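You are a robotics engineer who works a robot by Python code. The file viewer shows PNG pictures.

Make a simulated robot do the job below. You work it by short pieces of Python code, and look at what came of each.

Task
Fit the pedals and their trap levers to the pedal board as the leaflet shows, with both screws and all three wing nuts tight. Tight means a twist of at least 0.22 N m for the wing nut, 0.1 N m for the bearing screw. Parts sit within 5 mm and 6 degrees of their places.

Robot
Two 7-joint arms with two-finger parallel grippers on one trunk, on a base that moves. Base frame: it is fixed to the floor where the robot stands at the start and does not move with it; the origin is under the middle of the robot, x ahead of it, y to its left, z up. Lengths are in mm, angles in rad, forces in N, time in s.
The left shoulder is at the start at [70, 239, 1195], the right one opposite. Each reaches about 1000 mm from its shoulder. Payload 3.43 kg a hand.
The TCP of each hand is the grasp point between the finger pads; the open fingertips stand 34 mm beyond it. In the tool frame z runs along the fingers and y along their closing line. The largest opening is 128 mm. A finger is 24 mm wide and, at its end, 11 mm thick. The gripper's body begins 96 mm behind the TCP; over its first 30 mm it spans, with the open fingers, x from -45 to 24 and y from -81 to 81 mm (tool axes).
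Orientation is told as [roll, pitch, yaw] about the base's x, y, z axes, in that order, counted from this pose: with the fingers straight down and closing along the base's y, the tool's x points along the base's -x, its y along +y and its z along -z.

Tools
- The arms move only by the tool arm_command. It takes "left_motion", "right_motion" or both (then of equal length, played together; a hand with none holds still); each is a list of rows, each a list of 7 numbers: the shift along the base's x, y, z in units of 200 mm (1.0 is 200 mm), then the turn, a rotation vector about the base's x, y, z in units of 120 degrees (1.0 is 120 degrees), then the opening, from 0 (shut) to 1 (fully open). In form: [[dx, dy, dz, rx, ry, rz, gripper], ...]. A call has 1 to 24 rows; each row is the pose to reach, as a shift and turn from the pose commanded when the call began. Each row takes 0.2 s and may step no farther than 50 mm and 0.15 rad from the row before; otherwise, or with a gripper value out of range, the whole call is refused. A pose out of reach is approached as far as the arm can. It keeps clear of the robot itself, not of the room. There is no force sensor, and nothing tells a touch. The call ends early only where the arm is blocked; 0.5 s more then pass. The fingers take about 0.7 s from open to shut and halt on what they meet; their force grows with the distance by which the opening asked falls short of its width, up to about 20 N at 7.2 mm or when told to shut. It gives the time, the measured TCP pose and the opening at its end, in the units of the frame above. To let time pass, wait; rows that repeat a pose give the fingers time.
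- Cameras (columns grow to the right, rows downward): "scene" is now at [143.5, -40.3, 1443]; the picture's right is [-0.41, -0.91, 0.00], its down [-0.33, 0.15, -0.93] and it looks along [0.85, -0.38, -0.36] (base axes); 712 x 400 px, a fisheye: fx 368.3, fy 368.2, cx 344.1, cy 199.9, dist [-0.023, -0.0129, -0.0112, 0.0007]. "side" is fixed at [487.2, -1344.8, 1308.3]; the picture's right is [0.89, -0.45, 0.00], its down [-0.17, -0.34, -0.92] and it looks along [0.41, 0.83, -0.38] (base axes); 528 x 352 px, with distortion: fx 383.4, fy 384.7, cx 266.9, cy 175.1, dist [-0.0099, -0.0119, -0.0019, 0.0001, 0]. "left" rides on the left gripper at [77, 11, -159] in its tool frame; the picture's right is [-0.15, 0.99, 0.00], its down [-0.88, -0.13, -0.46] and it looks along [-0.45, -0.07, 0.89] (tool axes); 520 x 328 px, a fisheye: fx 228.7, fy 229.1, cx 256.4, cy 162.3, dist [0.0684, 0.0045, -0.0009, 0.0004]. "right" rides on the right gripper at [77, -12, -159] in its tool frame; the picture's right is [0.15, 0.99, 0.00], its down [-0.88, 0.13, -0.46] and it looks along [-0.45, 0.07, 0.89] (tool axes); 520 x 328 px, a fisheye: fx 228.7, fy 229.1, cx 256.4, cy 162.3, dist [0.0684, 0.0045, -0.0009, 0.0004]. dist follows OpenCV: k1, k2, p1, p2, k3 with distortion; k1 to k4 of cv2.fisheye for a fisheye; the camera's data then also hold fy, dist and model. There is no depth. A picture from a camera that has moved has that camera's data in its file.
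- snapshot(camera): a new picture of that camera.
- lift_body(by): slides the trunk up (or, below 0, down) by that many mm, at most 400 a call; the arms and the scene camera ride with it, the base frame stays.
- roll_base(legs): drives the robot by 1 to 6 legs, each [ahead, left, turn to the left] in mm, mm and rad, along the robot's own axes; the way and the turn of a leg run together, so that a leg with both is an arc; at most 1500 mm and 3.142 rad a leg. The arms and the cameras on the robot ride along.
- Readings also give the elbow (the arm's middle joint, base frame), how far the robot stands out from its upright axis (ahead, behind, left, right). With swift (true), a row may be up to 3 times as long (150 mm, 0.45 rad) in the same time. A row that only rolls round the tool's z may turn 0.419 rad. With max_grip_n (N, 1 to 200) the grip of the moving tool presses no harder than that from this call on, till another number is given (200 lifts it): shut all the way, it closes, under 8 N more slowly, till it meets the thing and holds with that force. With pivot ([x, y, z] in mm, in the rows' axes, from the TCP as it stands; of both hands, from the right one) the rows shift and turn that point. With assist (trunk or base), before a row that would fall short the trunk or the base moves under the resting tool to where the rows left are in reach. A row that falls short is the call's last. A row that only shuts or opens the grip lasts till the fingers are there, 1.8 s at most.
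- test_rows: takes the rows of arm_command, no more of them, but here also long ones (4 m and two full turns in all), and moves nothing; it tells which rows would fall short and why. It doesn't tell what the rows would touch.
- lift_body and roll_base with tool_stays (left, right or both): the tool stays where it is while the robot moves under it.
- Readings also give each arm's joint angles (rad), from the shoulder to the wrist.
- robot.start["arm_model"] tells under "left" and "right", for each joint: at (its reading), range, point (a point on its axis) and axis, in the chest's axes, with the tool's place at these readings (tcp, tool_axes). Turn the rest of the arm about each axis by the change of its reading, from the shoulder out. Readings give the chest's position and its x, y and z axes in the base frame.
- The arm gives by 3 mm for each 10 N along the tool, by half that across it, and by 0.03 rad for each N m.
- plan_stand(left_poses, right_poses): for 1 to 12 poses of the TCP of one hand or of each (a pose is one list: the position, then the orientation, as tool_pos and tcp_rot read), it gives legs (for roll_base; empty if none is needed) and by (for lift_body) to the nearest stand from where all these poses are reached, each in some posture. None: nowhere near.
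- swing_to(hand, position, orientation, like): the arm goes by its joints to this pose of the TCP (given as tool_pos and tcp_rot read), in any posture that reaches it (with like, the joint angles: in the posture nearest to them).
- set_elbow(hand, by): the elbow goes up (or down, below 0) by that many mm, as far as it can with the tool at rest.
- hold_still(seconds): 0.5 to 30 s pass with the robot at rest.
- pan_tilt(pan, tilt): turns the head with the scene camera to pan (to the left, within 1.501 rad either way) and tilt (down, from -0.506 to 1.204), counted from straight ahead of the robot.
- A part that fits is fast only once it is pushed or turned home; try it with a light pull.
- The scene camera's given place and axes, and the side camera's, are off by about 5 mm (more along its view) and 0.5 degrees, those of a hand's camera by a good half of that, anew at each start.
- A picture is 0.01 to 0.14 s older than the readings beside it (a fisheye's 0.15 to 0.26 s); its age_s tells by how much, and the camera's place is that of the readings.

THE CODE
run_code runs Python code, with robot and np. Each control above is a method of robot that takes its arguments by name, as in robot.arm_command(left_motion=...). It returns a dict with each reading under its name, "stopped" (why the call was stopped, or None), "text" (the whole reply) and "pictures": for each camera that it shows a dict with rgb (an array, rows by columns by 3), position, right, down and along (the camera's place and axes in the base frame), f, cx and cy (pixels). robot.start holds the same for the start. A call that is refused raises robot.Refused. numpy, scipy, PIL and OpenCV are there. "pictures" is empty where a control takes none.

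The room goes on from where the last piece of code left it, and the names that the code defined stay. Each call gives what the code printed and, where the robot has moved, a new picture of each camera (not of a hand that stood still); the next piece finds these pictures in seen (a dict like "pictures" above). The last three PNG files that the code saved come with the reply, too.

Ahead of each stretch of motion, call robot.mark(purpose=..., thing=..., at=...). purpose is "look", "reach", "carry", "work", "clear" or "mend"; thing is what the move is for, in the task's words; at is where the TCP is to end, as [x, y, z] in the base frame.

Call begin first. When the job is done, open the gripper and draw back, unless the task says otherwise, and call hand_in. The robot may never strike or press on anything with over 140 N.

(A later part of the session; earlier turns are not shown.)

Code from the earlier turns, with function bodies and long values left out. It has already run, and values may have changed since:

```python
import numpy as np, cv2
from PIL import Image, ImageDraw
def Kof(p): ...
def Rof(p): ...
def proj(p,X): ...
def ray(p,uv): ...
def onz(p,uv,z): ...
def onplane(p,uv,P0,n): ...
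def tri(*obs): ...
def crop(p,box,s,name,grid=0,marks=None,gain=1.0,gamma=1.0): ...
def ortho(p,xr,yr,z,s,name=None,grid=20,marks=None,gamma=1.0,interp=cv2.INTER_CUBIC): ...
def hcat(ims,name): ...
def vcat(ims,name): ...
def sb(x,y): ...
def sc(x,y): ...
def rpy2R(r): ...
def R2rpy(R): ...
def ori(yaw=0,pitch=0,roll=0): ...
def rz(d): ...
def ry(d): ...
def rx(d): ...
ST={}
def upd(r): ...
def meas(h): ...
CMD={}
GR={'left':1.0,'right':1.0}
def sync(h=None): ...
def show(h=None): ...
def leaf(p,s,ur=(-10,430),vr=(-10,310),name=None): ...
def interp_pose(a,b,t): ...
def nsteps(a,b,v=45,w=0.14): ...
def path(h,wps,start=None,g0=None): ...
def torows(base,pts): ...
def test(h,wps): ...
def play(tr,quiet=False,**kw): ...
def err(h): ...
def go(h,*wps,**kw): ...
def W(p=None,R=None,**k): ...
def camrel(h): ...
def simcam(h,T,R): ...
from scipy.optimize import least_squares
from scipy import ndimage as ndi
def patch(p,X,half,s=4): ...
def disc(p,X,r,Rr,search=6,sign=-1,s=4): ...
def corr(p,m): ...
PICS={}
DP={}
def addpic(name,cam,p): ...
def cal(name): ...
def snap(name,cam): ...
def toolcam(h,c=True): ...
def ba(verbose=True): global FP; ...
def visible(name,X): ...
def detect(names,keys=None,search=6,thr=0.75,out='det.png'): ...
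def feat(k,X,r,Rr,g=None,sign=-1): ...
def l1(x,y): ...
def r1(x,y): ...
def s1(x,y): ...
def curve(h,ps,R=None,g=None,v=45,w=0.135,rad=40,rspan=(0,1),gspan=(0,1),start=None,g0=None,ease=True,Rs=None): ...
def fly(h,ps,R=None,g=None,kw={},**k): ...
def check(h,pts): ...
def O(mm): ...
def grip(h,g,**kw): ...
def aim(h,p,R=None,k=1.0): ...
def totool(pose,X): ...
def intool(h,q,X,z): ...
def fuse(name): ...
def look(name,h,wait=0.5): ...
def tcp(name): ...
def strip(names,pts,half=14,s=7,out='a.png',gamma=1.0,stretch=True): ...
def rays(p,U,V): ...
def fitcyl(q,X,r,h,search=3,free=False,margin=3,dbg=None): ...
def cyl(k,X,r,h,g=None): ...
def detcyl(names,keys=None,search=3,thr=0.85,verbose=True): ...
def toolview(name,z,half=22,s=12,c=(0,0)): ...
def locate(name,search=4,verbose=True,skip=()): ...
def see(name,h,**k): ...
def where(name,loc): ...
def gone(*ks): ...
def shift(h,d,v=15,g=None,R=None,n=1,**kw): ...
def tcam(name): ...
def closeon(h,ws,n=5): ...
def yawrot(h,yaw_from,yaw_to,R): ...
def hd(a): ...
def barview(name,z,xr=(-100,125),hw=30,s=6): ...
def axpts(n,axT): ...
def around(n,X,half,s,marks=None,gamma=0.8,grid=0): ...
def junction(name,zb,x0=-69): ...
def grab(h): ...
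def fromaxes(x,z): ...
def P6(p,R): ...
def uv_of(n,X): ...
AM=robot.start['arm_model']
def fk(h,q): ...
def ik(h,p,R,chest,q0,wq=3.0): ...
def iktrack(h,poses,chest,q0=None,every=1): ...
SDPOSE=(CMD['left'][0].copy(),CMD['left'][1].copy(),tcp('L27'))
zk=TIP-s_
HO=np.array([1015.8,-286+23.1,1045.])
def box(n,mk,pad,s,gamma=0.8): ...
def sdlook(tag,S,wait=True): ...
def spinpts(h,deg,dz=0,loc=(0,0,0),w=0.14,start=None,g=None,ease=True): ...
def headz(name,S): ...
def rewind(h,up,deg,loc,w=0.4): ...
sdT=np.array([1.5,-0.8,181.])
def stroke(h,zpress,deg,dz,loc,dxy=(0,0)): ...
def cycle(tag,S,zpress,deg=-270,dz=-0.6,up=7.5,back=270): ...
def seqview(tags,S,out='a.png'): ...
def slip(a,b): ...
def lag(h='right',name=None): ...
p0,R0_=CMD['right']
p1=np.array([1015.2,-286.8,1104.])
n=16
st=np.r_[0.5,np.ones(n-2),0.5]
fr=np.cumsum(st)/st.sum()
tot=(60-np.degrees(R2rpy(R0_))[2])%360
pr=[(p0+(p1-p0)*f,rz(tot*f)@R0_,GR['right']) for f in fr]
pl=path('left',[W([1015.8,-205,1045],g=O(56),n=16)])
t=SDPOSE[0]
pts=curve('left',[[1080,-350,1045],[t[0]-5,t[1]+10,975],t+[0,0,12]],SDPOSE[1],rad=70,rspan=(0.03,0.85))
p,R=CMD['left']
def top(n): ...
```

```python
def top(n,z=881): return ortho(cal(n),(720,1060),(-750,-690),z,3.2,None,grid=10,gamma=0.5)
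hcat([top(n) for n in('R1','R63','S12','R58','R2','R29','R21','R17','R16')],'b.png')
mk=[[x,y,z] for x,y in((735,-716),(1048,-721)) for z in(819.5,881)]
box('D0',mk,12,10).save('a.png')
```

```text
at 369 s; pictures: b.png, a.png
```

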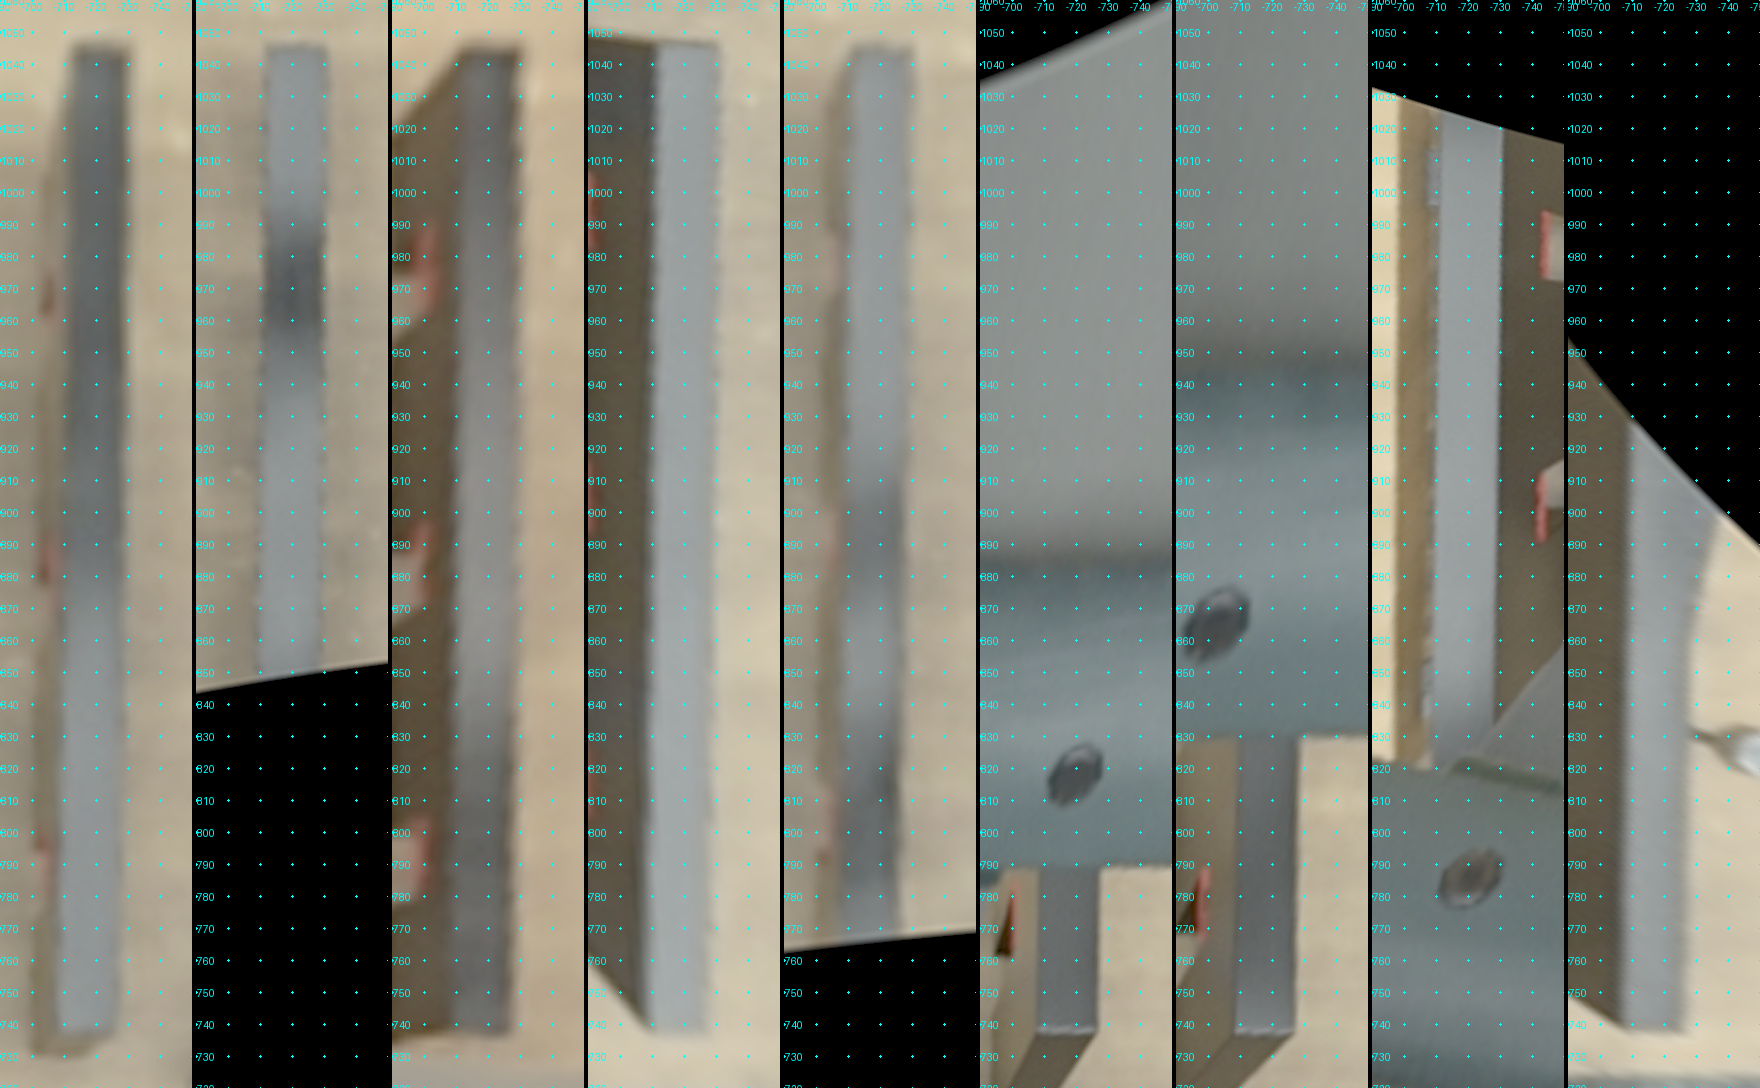

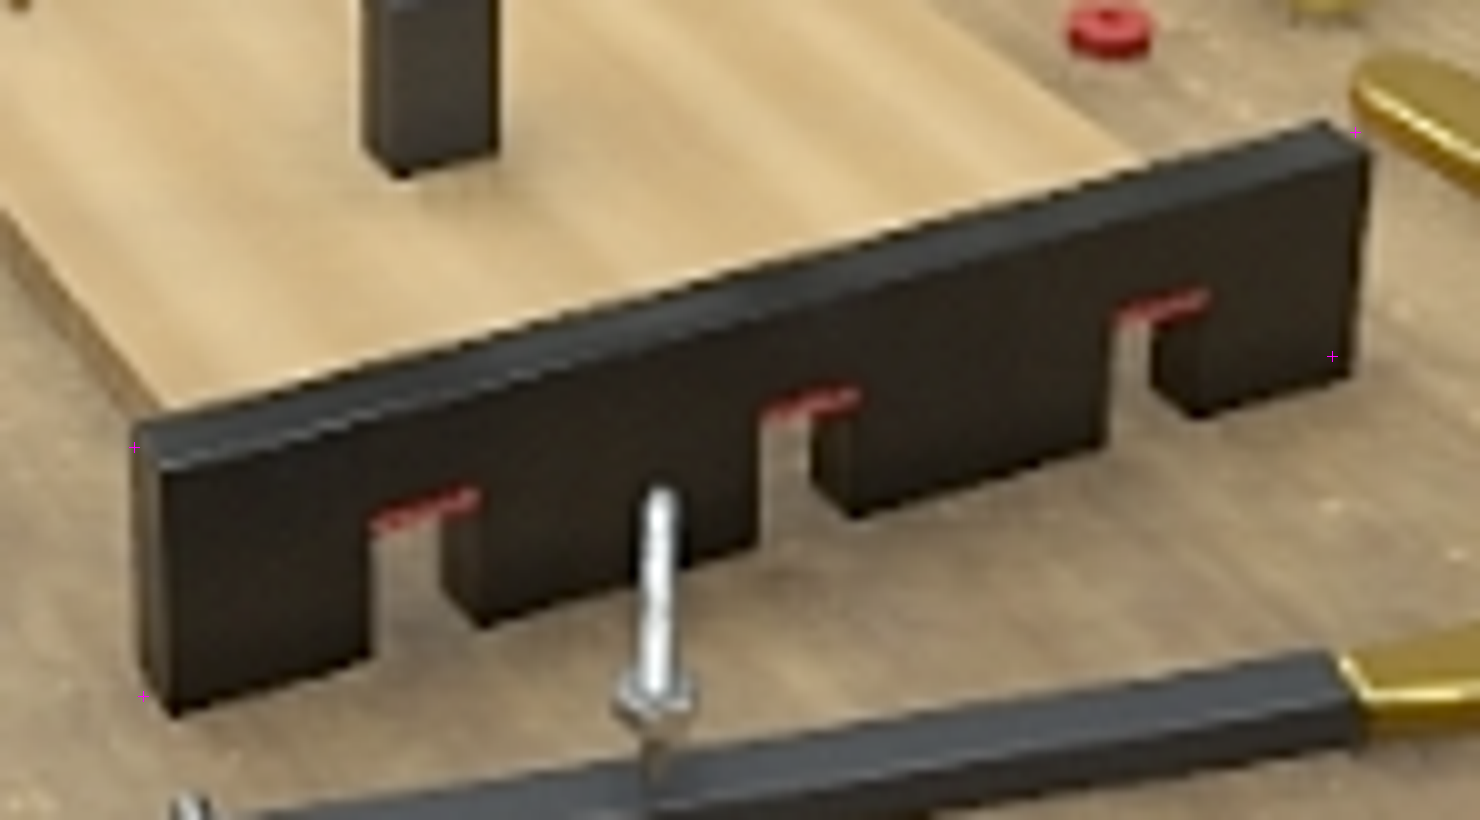

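```python
import os
import inspect
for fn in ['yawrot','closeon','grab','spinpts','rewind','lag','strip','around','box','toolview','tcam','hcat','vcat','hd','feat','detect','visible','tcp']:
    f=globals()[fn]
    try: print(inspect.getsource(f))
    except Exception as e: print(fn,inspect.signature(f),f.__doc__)
S=snap('S13','scene'); D=snap('D64','side')
crop(S,(0,0,712,400),2,'a.png'); crop(D,(0,0,528,352),2.5,'b.png')
show(); print({k:v for k,v in ST.items() if 'base' in k or 'chest' in k})
```

```text
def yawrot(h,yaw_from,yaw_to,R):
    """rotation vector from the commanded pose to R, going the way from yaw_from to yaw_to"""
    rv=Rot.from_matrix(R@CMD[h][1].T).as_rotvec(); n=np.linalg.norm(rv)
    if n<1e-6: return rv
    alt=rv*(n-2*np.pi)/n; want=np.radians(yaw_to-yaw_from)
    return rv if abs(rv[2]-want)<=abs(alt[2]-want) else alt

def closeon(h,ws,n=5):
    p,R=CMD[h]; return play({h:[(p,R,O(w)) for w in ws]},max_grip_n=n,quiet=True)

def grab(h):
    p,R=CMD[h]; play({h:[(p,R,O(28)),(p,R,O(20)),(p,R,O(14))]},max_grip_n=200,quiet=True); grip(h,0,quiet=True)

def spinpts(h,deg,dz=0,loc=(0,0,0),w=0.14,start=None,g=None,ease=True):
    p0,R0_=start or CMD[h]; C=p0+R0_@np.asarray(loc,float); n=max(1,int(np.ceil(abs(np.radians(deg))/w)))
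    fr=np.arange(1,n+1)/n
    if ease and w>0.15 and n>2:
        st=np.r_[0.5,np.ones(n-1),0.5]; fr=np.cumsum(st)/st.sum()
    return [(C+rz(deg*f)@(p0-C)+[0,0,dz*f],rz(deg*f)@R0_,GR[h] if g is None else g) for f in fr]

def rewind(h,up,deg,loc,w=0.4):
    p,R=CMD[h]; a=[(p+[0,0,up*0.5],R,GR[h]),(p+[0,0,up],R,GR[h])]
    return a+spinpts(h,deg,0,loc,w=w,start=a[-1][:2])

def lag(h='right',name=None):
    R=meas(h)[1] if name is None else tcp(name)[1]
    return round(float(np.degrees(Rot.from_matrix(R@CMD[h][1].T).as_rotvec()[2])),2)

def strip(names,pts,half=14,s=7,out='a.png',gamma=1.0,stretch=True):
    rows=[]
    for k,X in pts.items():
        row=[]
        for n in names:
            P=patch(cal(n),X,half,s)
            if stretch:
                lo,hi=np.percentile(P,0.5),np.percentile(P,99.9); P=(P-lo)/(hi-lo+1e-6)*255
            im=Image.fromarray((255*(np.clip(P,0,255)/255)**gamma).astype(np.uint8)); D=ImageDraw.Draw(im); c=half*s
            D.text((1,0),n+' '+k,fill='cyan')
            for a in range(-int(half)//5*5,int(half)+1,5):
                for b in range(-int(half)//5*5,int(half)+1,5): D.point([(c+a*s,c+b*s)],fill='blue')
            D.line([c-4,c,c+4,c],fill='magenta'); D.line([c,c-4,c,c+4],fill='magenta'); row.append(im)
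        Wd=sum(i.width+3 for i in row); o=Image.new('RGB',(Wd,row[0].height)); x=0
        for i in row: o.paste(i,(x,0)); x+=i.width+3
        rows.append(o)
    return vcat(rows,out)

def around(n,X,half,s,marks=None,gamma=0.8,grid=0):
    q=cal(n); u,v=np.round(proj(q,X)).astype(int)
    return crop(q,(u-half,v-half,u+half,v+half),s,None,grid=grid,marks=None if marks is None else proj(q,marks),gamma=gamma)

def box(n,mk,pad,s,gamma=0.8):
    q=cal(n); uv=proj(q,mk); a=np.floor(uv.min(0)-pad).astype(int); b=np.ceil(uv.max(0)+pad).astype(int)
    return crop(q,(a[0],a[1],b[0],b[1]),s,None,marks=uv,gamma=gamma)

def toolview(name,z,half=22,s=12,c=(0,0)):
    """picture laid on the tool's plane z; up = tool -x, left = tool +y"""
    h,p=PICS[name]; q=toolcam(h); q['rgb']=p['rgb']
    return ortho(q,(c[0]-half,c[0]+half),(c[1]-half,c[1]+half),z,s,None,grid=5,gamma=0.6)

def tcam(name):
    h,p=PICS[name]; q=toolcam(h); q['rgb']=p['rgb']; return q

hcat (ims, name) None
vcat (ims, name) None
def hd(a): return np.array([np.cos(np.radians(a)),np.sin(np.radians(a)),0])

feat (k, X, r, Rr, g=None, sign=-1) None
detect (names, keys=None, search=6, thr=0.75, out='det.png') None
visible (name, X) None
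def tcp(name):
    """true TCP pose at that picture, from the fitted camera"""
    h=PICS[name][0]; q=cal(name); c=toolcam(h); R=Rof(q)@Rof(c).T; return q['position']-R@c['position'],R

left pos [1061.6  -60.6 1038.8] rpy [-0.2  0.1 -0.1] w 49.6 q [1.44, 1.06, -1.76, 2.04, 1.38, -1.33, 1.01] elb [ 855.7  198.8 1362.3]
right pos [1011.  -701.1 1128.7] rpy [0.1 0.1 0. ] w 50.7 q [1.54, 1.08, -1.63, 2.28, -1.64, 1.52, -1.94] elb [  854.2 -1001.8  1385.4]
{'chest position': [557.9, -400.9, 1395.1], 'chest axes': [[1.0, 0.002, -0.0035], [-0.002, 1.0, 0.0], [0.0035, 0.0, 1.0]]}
at 369 s; pictures: a.png, b.png
```

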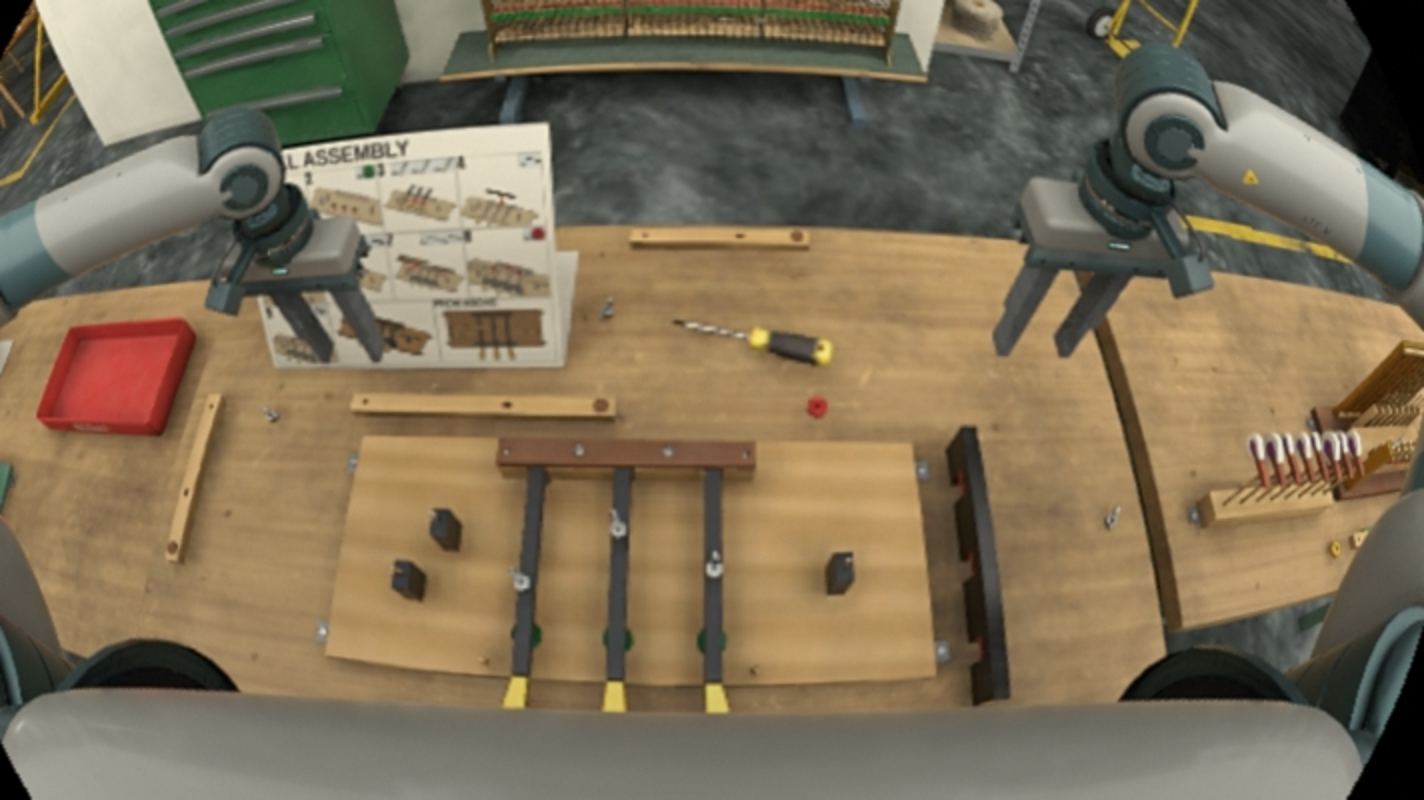

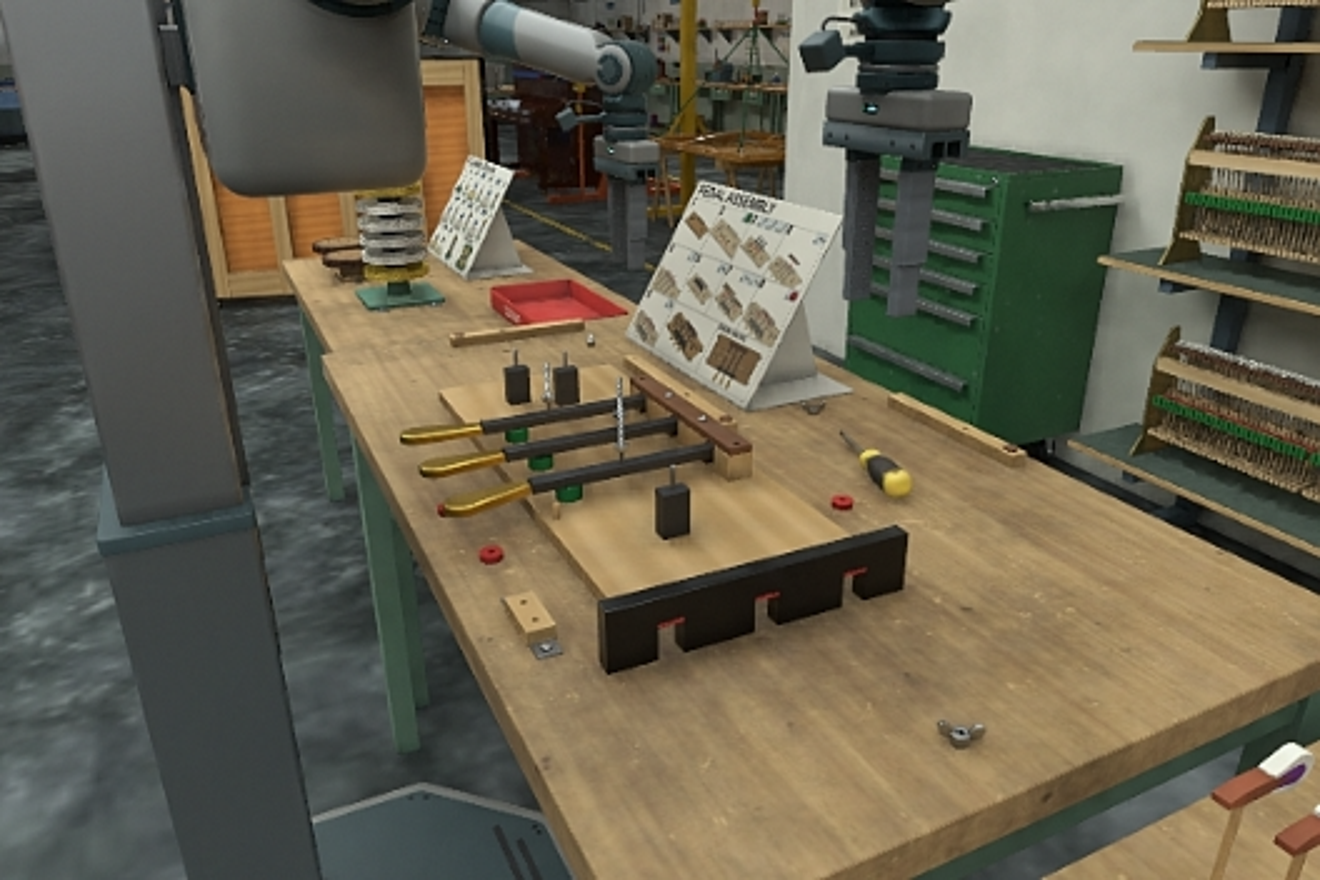

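```python
Lc=np.array([1240,-36,953.])
res=[]
for n,(cam,p) in PICS.items():
    q=cal(n); c=(Lc-q['position'])@Rof(q)
    if c[2]<=0: continue
    uv=proj(q,Lc); H,Wd=q['rgb'].shape[:2]
    if 0<uv[0]<Wd and 0<uv[1]<H: res.append((round(np.linalg.norm(c)/q['f'],2),n,uv))
print(sorted(res,key=lambda a:a[0])[:12])
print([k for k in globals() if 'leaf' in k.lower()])
crop(D,(225,195,375,280),9,'a.png',gamma=0.55)
crop(S,(455,200,525,360),6,'b.png',gamma=0.55)
```

```text
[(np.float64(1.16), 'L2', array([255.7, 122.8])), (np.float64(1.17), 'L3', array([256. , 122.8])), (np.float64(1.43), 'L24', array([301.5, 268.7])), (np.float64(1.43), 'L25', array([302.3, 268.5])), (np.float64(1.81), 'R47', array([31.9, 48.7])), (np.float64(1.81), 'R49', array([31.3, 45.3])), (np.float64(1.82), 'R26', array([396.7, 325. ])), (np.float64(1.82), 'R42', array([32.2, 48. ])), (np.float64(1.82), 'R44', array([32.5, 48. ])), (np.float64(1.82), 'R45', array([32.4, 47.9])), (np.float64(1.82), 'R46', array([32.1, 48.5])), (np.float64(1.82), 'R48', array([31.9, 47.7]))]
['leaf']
at 369 s; pictures: a.png, b.png
```

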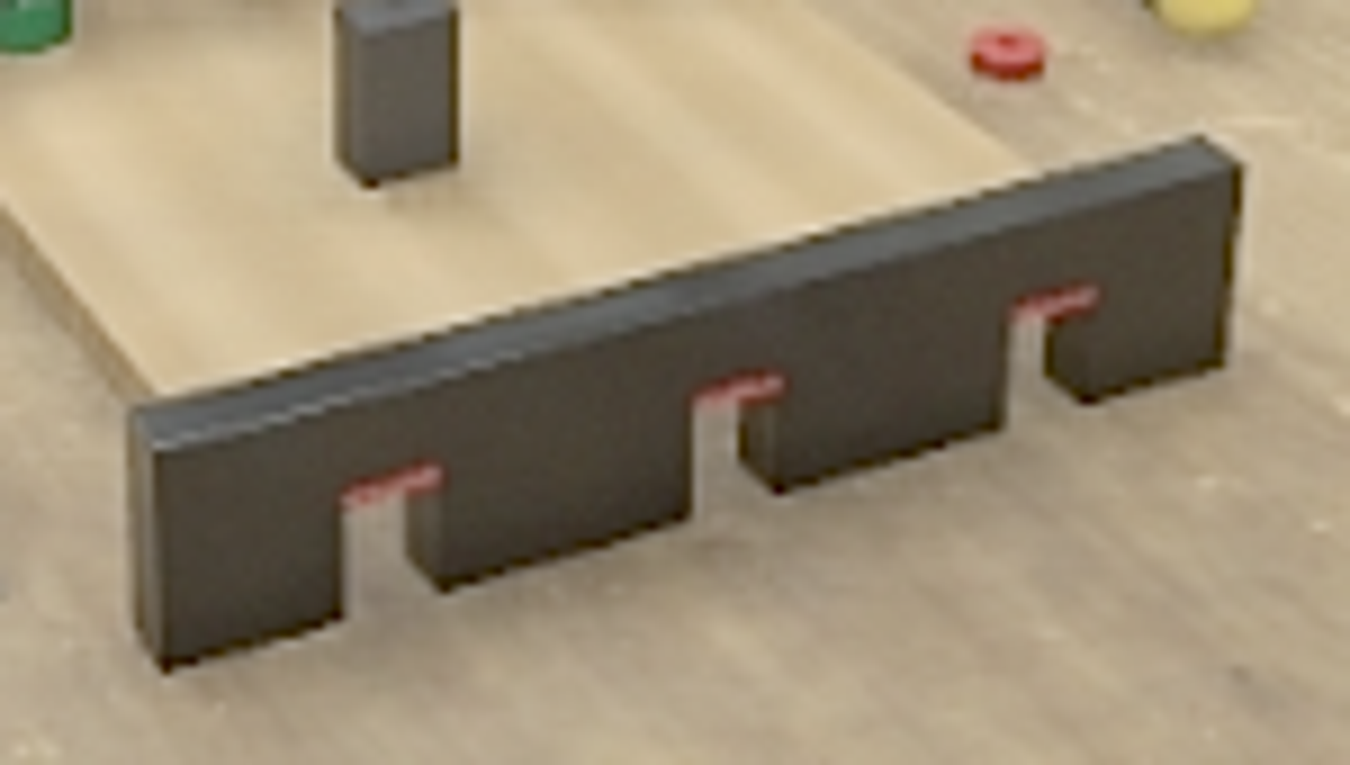

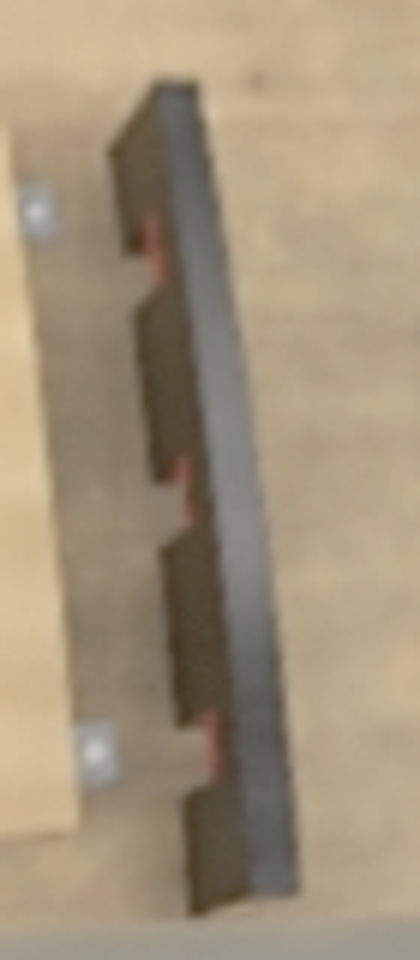

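```python
q=cal('L2'); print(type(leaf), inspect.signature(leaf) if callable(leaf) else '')
crop(q,(100,10,420,250),4.5,'a.png')
```

```text
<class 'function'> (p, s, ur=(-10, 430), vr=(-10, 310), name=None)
at 369 s; pictures: a.png
```

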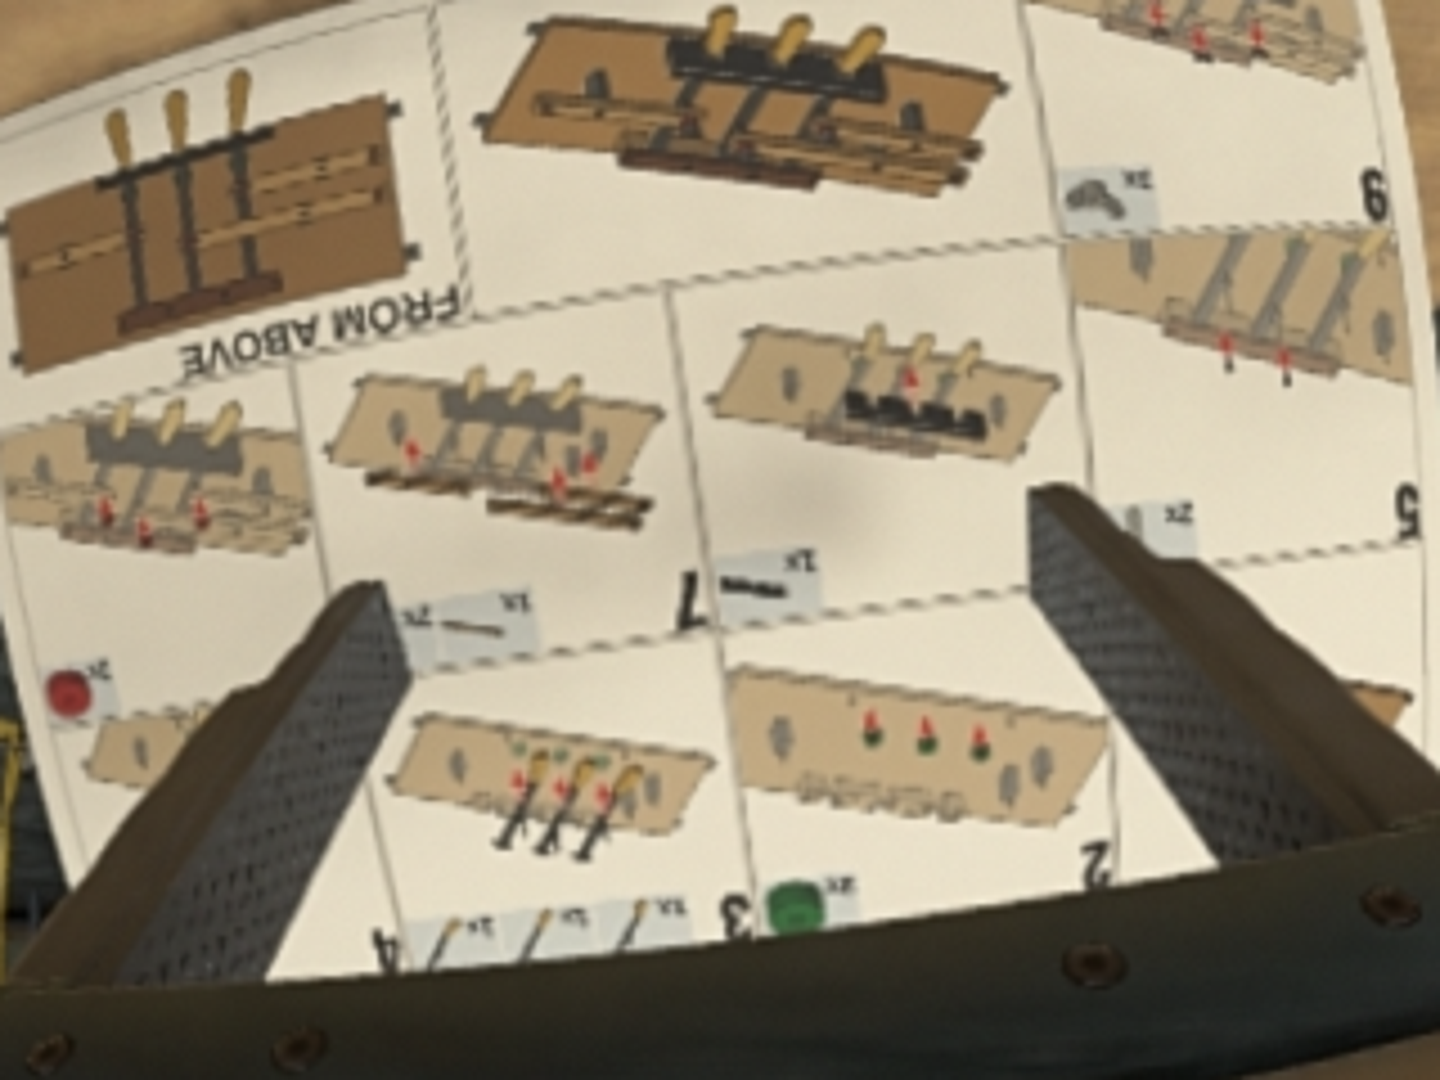

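```python
src=r'''
def boxedges(L,T,H,notch=None):
    """edges of a box (x along it, origin at bottom centre): (A,B,n1,n2)"""
    e=[]; X,Y,Z=np.eye(3)
    for sy in(-1,1):
        e.append((np.array([-L/2,sy*T/2,H]),np.array([L/2,sy*T/2,H]),sy*Y,Z))
        for a,b in (notch or [(-L/2,L/2)]): e.append((np.array([max(a,-L/2),sy*T/2,0]),np.array([min(b,L/2),sy*T/2,0]),sy*Y,-Z))
    for sx in(-1,1):
        e.append((np.array([sx*L/2,-T/2,H]),np.array([sx*L/2,T/2,H]),sx*X,Z))
        e.append((np.array([sx*L/2,-T/2,0]),np.array([sx*L/2,T/2,0]),sx*X,-Z))
        for sy in(-1,1): e.append((np.array([sx*L/2,sy*T/2,0]),np.array([sx*L/2,sy*T/2,H]),sx*X,sy*Y))
    return e
def edgeobs(q,edges,p,R,step=3,search=3.,sign=1,minc=12,mask=None,trim=3):
    """silhouette edges of a dark (sign 1) body: list of (edge index, t, uv, normal)"""
    g=q['rgb'].astype(float).mean(2); g=255*(g/255)**LIN; o=np.asarray(q['position']); out=[]; H,Wd=g.shape
    for i,(A,B,n1,n2) in enumerate(edges):
        Ln=np.linalg.norm(B-A); 
        for s in np.linspace(trim,Ln-trim,max(2,int((Ln-2*trim)/step))):
            t=s/Ln; X=p+R@(A+(B-A)*t); v=o-X
            if (R@n1@v)*(R@n2@v)>=0: continue
            if ((X-o)@Rof(q))[2]<=0: continue
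            uv=proj(q,X)
            if not(search+3<uv[0]<Wd-search-4 and search+3<uv[1]<H-search-4): continue
            if mask is not None and not mask(X): continue
            d=proj(q,X+R@(B-A)/Ln)-uv
            if np.linalg.norm(d)<0.08: continue
            d/=np.linalg.norm(d); n=np.array([-d[1],d[0]])
            if n@(proj(q,X+R@(n1+n2))-uv)<0: n=-n
            ss=np.arange(-search-1,search+1.01,0.1); P=uv+ss[:,None]*n
            pr=ndi.map_coordinates(g,[P[:,1],P[:,0]],order=3,prefilter=True) if False else cv2.remap(g.astype(np.float32),P[None,:,0].astype(np.float32),P[None,:,1].astype(np.float32),cv2.INTER_CUBIC)[0]
            gr=sign*ndi.gaussian_filter1d(pr,4,order=1)*10; gr[:10]=0; gr[-10:]=0; k=int(np.argmax(gr))
            if gr[k]<minc or k<=10 or k>=len(gr)-11: continue
            out.append((i,t,uv+ss[k]*n,n))
    return out
LIN=1.0
def edgeres(q,edges,p,R,obs):
    if not obs: return np.zeros(0)
    X=np.array([p+R@(edges[i][0]+(edges[i][1]-edges[i][0])*t) for i,t,u,n in obs])
    return ((np.array([o[2] for o in obs])-proj(q,X))*np.array([o[3] for o in obs])).sum(1)
def drawedges(q,edges,p,R,obs,s=4,pad=10,gamma=0.7,name=None,bx=None):
    P=np.concatenate([[p+R@(A+(B-A)*t) for t in np.linspace(0,1,12)] for A,B,_,_ in edges]); uv=proj(q,P); H,Wd=q['rgb'].shape[:2]
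    if bx is None:
        a=np.maximum(np.floor(uv.min(0)-pad),0).astype(int); b=np.minimum(np.ceil(uv.max(0)+pad),[Wd,H]).astype(int); bx=(a[0],a[1],b[0],b[1])
    im=crop(q,bx,s,None,gamma=gamma); D=ImageDraw.Draw(im); f=lambda u:tuple((np.asarray(u)-bx[:2]+.5)*s)
    for k in range(len(edges)): D.line([f(u) for u in uv[k*12:k*12+12]],fill=(0,255,255))
    for o in obs: x,y=f(o[2]); D.ellipse([x-1,y-1,x+1,y+1],fill=(255,0,255))
    if name: im.save(name)
    return im
def railedges(L,T,H): return boxedges(L,T,H,[(-200,-112),(-78,-17),(17,78),(112,200)])
'''
open('lib10.py','w').write(src); exec(src)
RC=np.array([891.6,-719.4,819.7]); RH=-0.8
vis=[]
for n,(cam,p) in PICS.items():
    q=cal(n)
    if cam in('left','right') and visible(n,RC+[0,0,61]) : vis.append((n,q['position'].round(),n in DP))
print(vis)
look_=snap('R64','right'); locate('R64'); locate('S13'); locate('D64')
E=railedges(310,20,61.5)
ims=[drawedges(cal(n),E,RC,rz(RH),edgeobs(cal(n),E,RC,rz(RH)),s=5) for n in('R64','S13','D64')]
hcat(ims,'a.png')
h='right'
pts=curve(h,[[891.6,-719.4,1090],[891.6,-719.4,891]],ori(-0.8))
st=pts[-1][:2]
pts2=curve(h,[[891.6,-719.4,1020],[800,-480,1020],[789.5,-332,965],[789.5,-332,909]],ori(-90.3),start=st,rspan=(0.2,0.7))
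check(h,pts+pts2)
iktrack(h,[([891.6,-719.4,891],ori(-0.8)),([800,-480,1020],ori(-90)),([789.5,-332,965],ori(-90)),([789.5,-332,909],ori(-90))],np.array(ST['chest position']))
```

```text
[('L0', array([ 525.,  165., 1351.]), True), ('L1', array([ 844., -170., 1351.]), True), ('R1', array([ 675., -637., 1330.]), True), ('R2', array([ 875., -636., 1429.]), True), ('R5', array([1040., -357., 1098.]), True), ('L16', array([ 864.,  -32., 1317.]), True), ('L17', array([ 864.,  -32., 1317.]), True), ('R15', array([ 924., -418., 1061.]), True), ('R16', array([ 920., -418., 1042.]), True), ('R17', array([ 964., -832., 1052.]), False), ('R18', array([ 966., -829., 1007.]), False), ('L18', array([ 713.,  -31., 1317.]), True), ('L28', array([1005., -105., 1119.]), False), ('R34', array([ 926., -687., 1323.]), True), ('L29', array([1006., -105., 1118.]), False), ('R41', array([ 951., -243., 1221.]), True), ('R42', array([1088., -316., 1220.]), True), ('R44', array([1086., -315., 1220.]), True), ('R45', array([1085., -316., 1219.]), True), ('R46', array([1084., -316., 1219.]), True), ('R47', array([1086., -316., 1217.]), True), ('R48', array([1085., -317., 1217.]), True), ('R49', array([1085., -315., 1216.]), True), ('R50', array([1079., -327., 1216.]), True), ('R54', array([1085., -410., 1221.]), True), ('R55', array([1086., -410., 1220.]), True), ('R56', array([1084., -410., 1220.]), True), ('R57', array([1085., -411., 1218.]), True), ('R58', array([1085., -409., 1218.]), True), ('R59', array([1084., -411., 1217.]), True), ('R60', array([1085., -409., 1217.]), True), ('R61', array([1065., -437., 1217.]), True), ('L62', array([1006., -105., 1119.]), False), ('R63', array([ 935., -711., 1282.]), True)]
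R64 marks {'r3': 0.4}
   tcp [1011.7 -700.2 1129.1] rpy [-0.03, 0.03, -0.02] cmd [1010. -700. 1130.]
S13 marks {'r3': 0.1, 'la_mid': 0.1, 'la_end': 0.3, 'lb_mid': 0.1, 'dL': 0.2, 'dR': 0.5}
D64 marks {'r2': 0.1, 'r3': 0.1}
29 rows: right hand would fall short: row 2, 7, 8, 9, 10, 11, 12, 13, 14 (row 2: joint 4 at its end (1 is at the shoulder); short by 30.0 mm and 0.0 rad; another posture of the arm reaches the last pose; with assist the robot looks for a place from which the rows are in reach)
right [ 891.6 -719.4  891. ] q [1.03, 1.11, -1.88, 2.28, -2.31, 1.18, -1.77] err 0.0 elbow [  805.2 -1010.   1276.8]
right [ 800. -480. 1020.] q [1.94, -0.26, -2.56, 2.5, -2.3, 0.65, 1.33] err 31.3 elbow [1014.7 -512.4 1518.8]
right [ 789.5 -332.   965. ] q [1.71, -0.39, -2.32, 2.24, -2.03, 0.88, 1.18] err 0.0 elbow [1009.4 -454.1 1427.2]
right [ 789.5 -332.   909. ] q [1.56, -0.39, -2.42, 2.15, -2.13, 0.9, 1.17] err 0.0 elbow [1010.7 -456.2 1368.7]
at 369 s; pictures: scene, side, a.png
```

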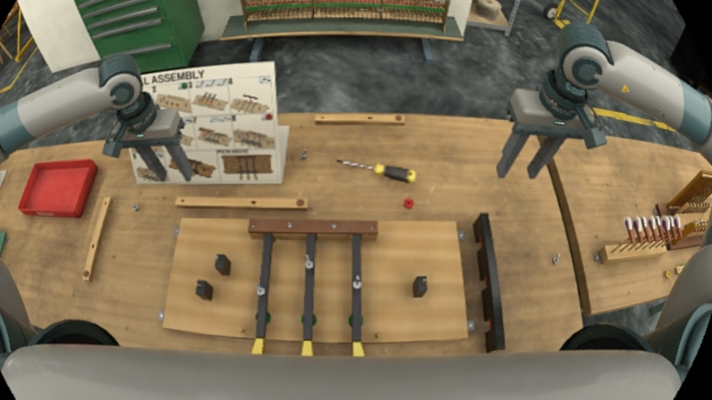

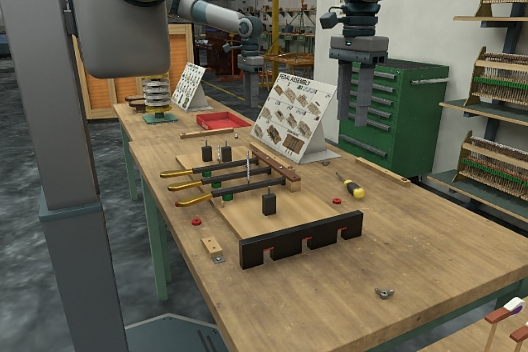

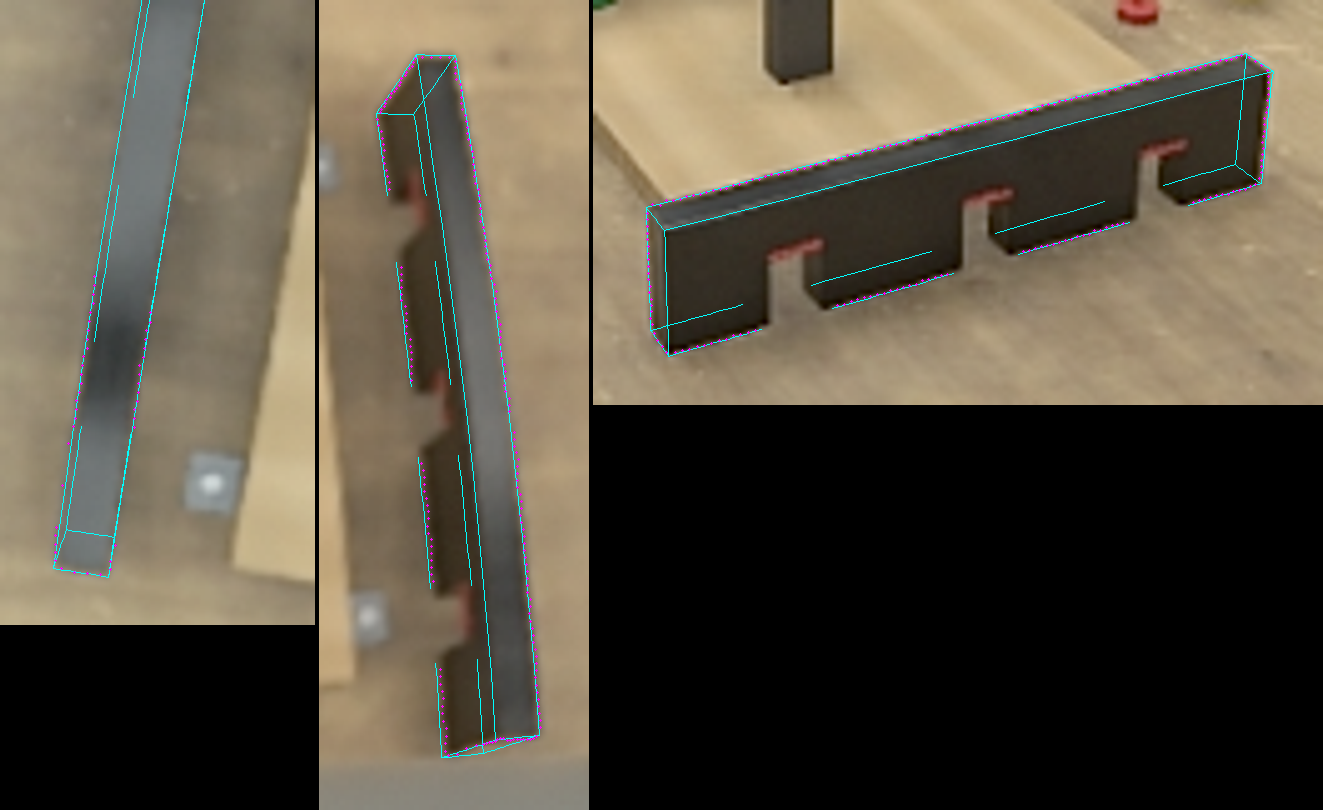

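```python
ch=np.array(ST['chest position'])+[-100,0,0]
q=iktrack('right',[([910,-700,1130],ori(0)),([891.6,-719.4,1100],ori(-0.8)),([891.6,-719.4,891],ori(-0.8)),([891.6,-719.4,1010],ori(-0.8)),([850,-600,1020],ori(-45)),([800,-480,1020],ori(-90)),([789.5,-332,965],ori(-90)),([789.5,-332,909],ori(-90))],ch)
q=iktrack('left',[([960,-60,1040],ori(0)),([1000,260,1000],ori(0)),([1000,260,855],ori(0)),([1000,260,1000],ori(0)),([866,-150,1000],ori(-90)),([866,-150,930],ori(-90))],ch)
print(AM['right']['range'])
# rail fit from several well-located pictures
def fitrail(names,x0,fix=None,verbose=True,search=2.5,masks={}):
    x=np.array(x0,float)
    for it in range(3):
        E=railedges(*x[3:6]); ob={n:edgeobs(cal(n),E,np.r_[x[:2],819.7],rz(x[2]),search=search,mask=masks.get(n)) for n in names}
        def f(y):
            E=railedges(*y[3:6]); out=[]
            for i,n in enumerate(names):
                r=edgeres(cal(n),E,np.r_[y[:2],819.7],rz(y[2]),ob[n]); out.append(r-y[6+i])
            return np.r_[np.concatenate(out),y[6:]*3]
        s=least_squares(f,np.r_[x[:6],np.zeros(len(names))],loss='soft_l1',f_scale=0.3); x=s.x[:6]
    if verbose: print(names,np.round(s.x,2).tolist(),'rms',np.sqrt((s.fun**2).mean()).round(2),{n:len(o) for n,o in ob.items()})
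    return x,ob
x0=[891.6,-719.4,-0.8,310,20,61.5]
for names in(['R1','R2','R34','R63','R64','S13','D64'],['R1','R2','R34','R63','R64'],['S13','D64']): xr,ob=fitrail(names,x0)
```

```text
right [ 910. -700. 1130.] q [1.54, 1.07, -1.63, 2.27, -1.64, 1.51, -1.95] err 0.0 elbow [  756.2 -1000.4  1387.5]
right [ 891.6 -719.4 1100. ] q [1.48, 1.14, -1.67, 2.3, -1.71, 1.47, -1.96] err 0.0 elbow [  731.6 -1014.7  1375.5]
right [ 891.6 -719.4  891. ] q [1.13, 1.01, -1.82, 2.04, -2.1, 1.15, -1.95] err 0.0 elbow [ 750.3 -985.5 1280.6]
right [ 891.6 -719.4 1010. ] q [1.32, 1.1, -1.74, 2.22, -1.91, 1.33, -1.95] err 0.0 elbow [  737.9 -1006.8  1336.1]
right [ 850. -600. 1020.] q [1.23, 0.83, -1.65, 2.37, -1.97, 1.51, -0.8] err 0.0 elbow [ 816.5 -934.9 1289.6]
right [ 800. -480. 1020.] q [1.09, 0.48, -1.56, 2.4, -2.02, 1.74, 0.31] err 0.0 elbow [ 874.  -807.3 1213.2]
right [ 789.5 -332.   965. ] q [1.0, 0.11, -1.63, 2.08, -2.13, 1.73, 0.37] err 0.0 elbow [ 884.4 -654.5 1163.9]
right [ 789.5 -332.   909. ] q [0.94, 0.12, -1.7, 1.99, -2.22, 1.64, 0.31] err 0.0 elbow [ 868.3 -660.9 1140.9]
left [ 960.  -60. 1040.] q [1.44, 1.06, -1.76, 2.04, 1.38, -1.34, 1.0] err 0.0 elbow [ 757.7  197.6 1360.4]
left [1000.  260. 1000.] q [1.37, 1.25, -1.75, 1.28, 1.62, -1.2, 0.03] err 0.0 elbow [ 684.9  235.4 1356.5]
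left [1000.  260.  855.] q [1.1, 1.07, -1.76, 0.99, 1.72, -0.95, -0.1] err 0.0 elbow [ 728.8  199.7 1284. ]
left [1000.  260. 1000.] q [1.35, 1.25, -1.72, 1.28, 1.61, -1.21, 0.03] err 0.0 elbow [ 684.   235.6 1354.4]
left [ 866. -150. 1000.] q [1.34, 0.94, -1.83, 2.31, 1.16, -1.34, -0.14] err 0.0 elbow [ 790.8  167.8 1324.4]
left [ 866. -150.  930.] q [1.22, 0.9, -1.88, 2.2, 1.03, -1.25, -0.15] err 0.0 elbow [ 791.4  156.9 1287.2]
[[-1.15192, 2.96706], [-0.40143, 2.56563], [-2.56563, 2.56563], [0.03491, 2.51327], [-2.86234, 2.86234], [-2.00713, 2.00713], [-3.00197, 3.00197]]
['R1', 'R2', 'R34', 'R63', 'R64', 'S13', 'D64'] [891.5, -719.65, -0.73, 309.28, 19.54, 61.94, -0.1, -0.19, -0.03, 0.09, 0.1, -0.19, -0.21] rms 0.33 {'R1': 147, 'R2': 116, 'R34': 58, 'R63': 43, 'R64': 46, 'S13': 203, 'D64': 205}
['R1', 'R2', 'R34', 'R63', 'R64'] [891.84, -719.31, -0.91, 309.9, 19.86, 60.39, -0.05, -0.1, -0.01, 0.04, 0.05] rms 0.29 {'R1': 147, 'R2': 117, 'R34': 60, 'R63': 43, 'R64': 46}
['S13', 'D64'] [891.18, -720.02, -0.66, 310.34, 21.21, 62.37, -0.59, -0.52] rms 0.32 {'S13': 205, 'D64': 207}
at 369 s; pictures: none, as the robot has not moved
```

```python
robot.mark(purpose='reach',thing='toe rail',at=[891.6,-719.5,891])
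upd(robot.roll_base(legs=[[-100,0,0]])); sync(); show(); print(ST['chest position'],ST['chest axes'])
fly('right',[[889,-719.5,1085]],ori(-0.8),O(50))
see('R65','right'); snap('S14','scene'); locate('S14')
E=railedges(310,20,61); RC=np.array([891.6,-719.5,819.7])
hcat([drawedges(cal(n),E,RC,rz(RH),edgeobs(cal(n),E,RC,rz(RH)),s=4) for n in('R65','S14')],'a.png')
```

```text
left pos [ 961.8  -60.6 1037.8] rpy [-0.3  0.2 -0.1] w 49.6 q [1.44, 1.06, -1.76, 2.04, 1.38, -1.33, 1.01] elb [ 754.   198.1 1362.6]
right pos [ 910.7 -701.1 1129.3] rpy [0.1 0.2 0. ] w 50.7 q [1.54, 1.08, -1.63, 2.28, -1.64, 1.52, -1.94] elb [  754.3 -1000.7  1388.4]
[460.5, -400.9, 1396.0] [[1.0, 0.002, -0.0045], [-0.002, 1.0, -0.0001], [0.0045, 0.0001, 1.0]]
right pos [ 889.6 -720.  1086.2] rpy [ 0.1  0.  -0.5] w 50.7 q [1.45, 1.15, -1.67, 2.31, -1.75, 1.45, -1.95] elb [  726.8 -1015.2  1368.5]
   meas-cmd [ 0.6 -0.5  1.2] deg [0.11, -0.0, 0.34]
R65 marks {'r1': 0.2, 'r2': 0.1, 'lb_mid': 0.0, 'tL2': 0.1}
   tcp [ 889.7 -719.5 1085.6] rpy [0.06, -0.03, -0.56] cmd [ 889.  -719.5 1085. ]
S14 marks {'r1': 0.3, 'r2': 0.3, 'r3': 0.4, 'la_mid': 0.1, 'la_end': 0.1, 'lb_mid': 0.1, 'knot': 0.1, 'dR': 0.2}
at 373 s; pictures: scene, right, left, side, a.png
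```

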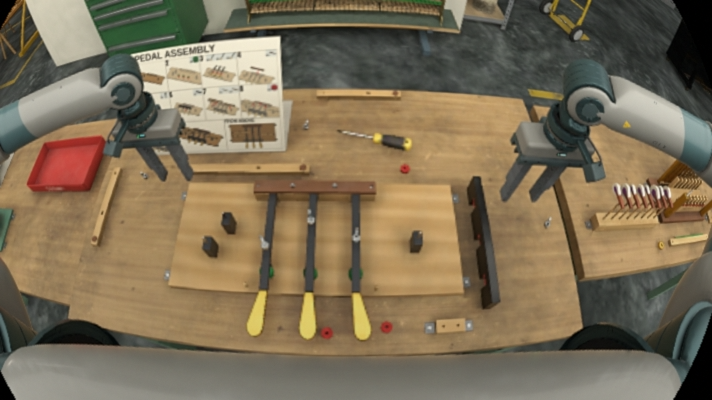

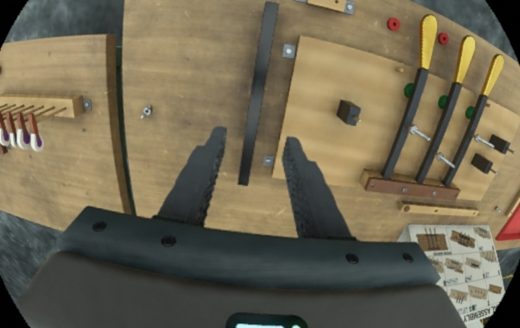

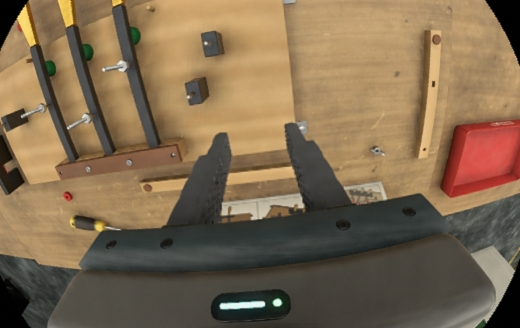

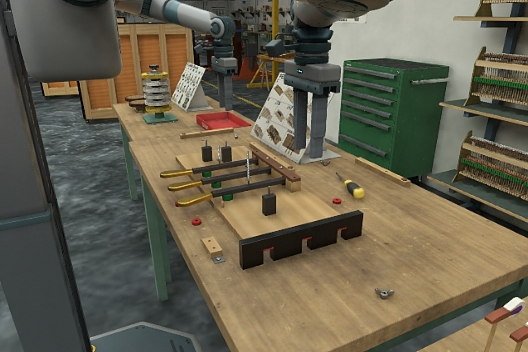

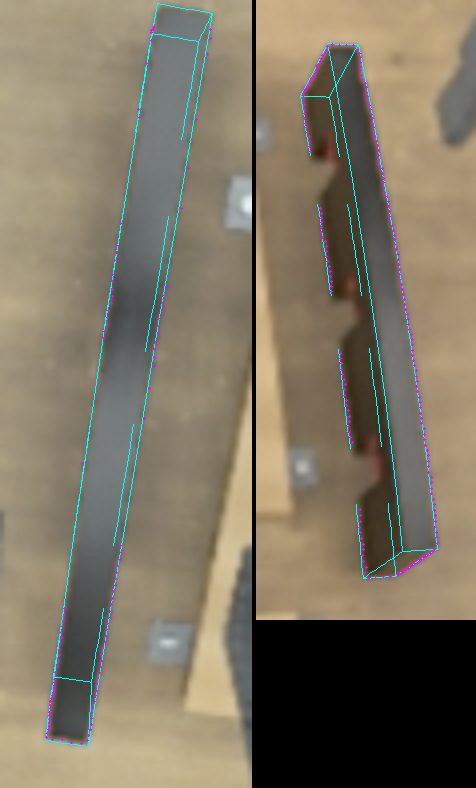

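```python
snap('L65','left'); locate('L65')
# clamp screws beside the rail as extra landmarks
q=cal('R65'); cA=onz(q,(288.8,50.3),825); cB=onz(q,(269.3,160.7),825); print(cA,cB)
for k,X in(('cA',cA),('cB',cB)):
    ob=[]
    for n in('R65','R64','R34','S14','S13','R2','R1'):
        if visible(n,X):
            Y,c=disc(cal(n),X,3.0,8,search=5,sign=1); print(k,n,Y,round(c,2))
robot.mark(purpose='reach',thing='toe rail',at=[891.6,-719.5,889.5])
fly('right',[[891.4,-719.4,960],[891.4,-719.4,889.5]],ori(-0.9),O(40))
see('R66','right')
drawedges(cal('R66'),E,RC,rz(RH),edgeobs(cal('R66'),E,RC,rz(RH)),s=3,name='a.png',bx=(130,0,400,260))
```

```text
L65 marks {'r3': 0.1, 'la_mid': 0.1, 'la_end': 0.0, 'tL1': 0.2, 'tL2': 0.1}
   tcp [ 962.   -60.1 1038. ] rpy [-0.16, -0.07, 0.1] cmd [ 961.8  -60.6 1037.8]
[ 801.9 -673.7  825. ] [1016.4 -672.7  825. ]
cA R65 [ 802.6 -674.4  825. ] 0.93
cA R34 [ 802.7 -674.2  825. ] 0.94
cA S14 [ 802.2 -676.1  825. ] 0.91
cA S13 [ 802.5 -675.8  825. ] 0.9
cA R2 [ 803.4 -674.   825. ] 0.94
cA R1 [ 802.5 -674.8  825. ] 0.95
cB R65 [1016.  -676.5  825. ] 0.91
cB R64 [1017.6 -676.3  825. ] 0.96
cB R34 [1017.7 -675.9  825. ] 0.96
cB S14 [1015.6 -675.8  825. ] 0.91
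cB S13 [1016.9 -676.5  825. ] 0.88
cB R2 [1017.1 -675.5  825. ] 0.96
cB R1 [1016.3 -675.2  825. ] 0.96
right pos [ 889.4 -718.3  890.9] rpy [-0.1 -0.2 -1. ] w 40.3 q [1.12, 1.02, -1.82, 2.05, -2.12, 1.15, -1.93] elb [ 749.2 -989.2 1278.7]
   meas-cmd [-2.   1.1  1.4] deg [-0.12, -0.17, -0.13]
R66 marks {'tR': 0.1}
   tcp [ 891.2 -719.1  889.8] rpy [-0.18, -0.23, -1.12] cmd [ 891.4 -719.4  889.5]
at 376 s; pictures: scene, right, side, a.png
```

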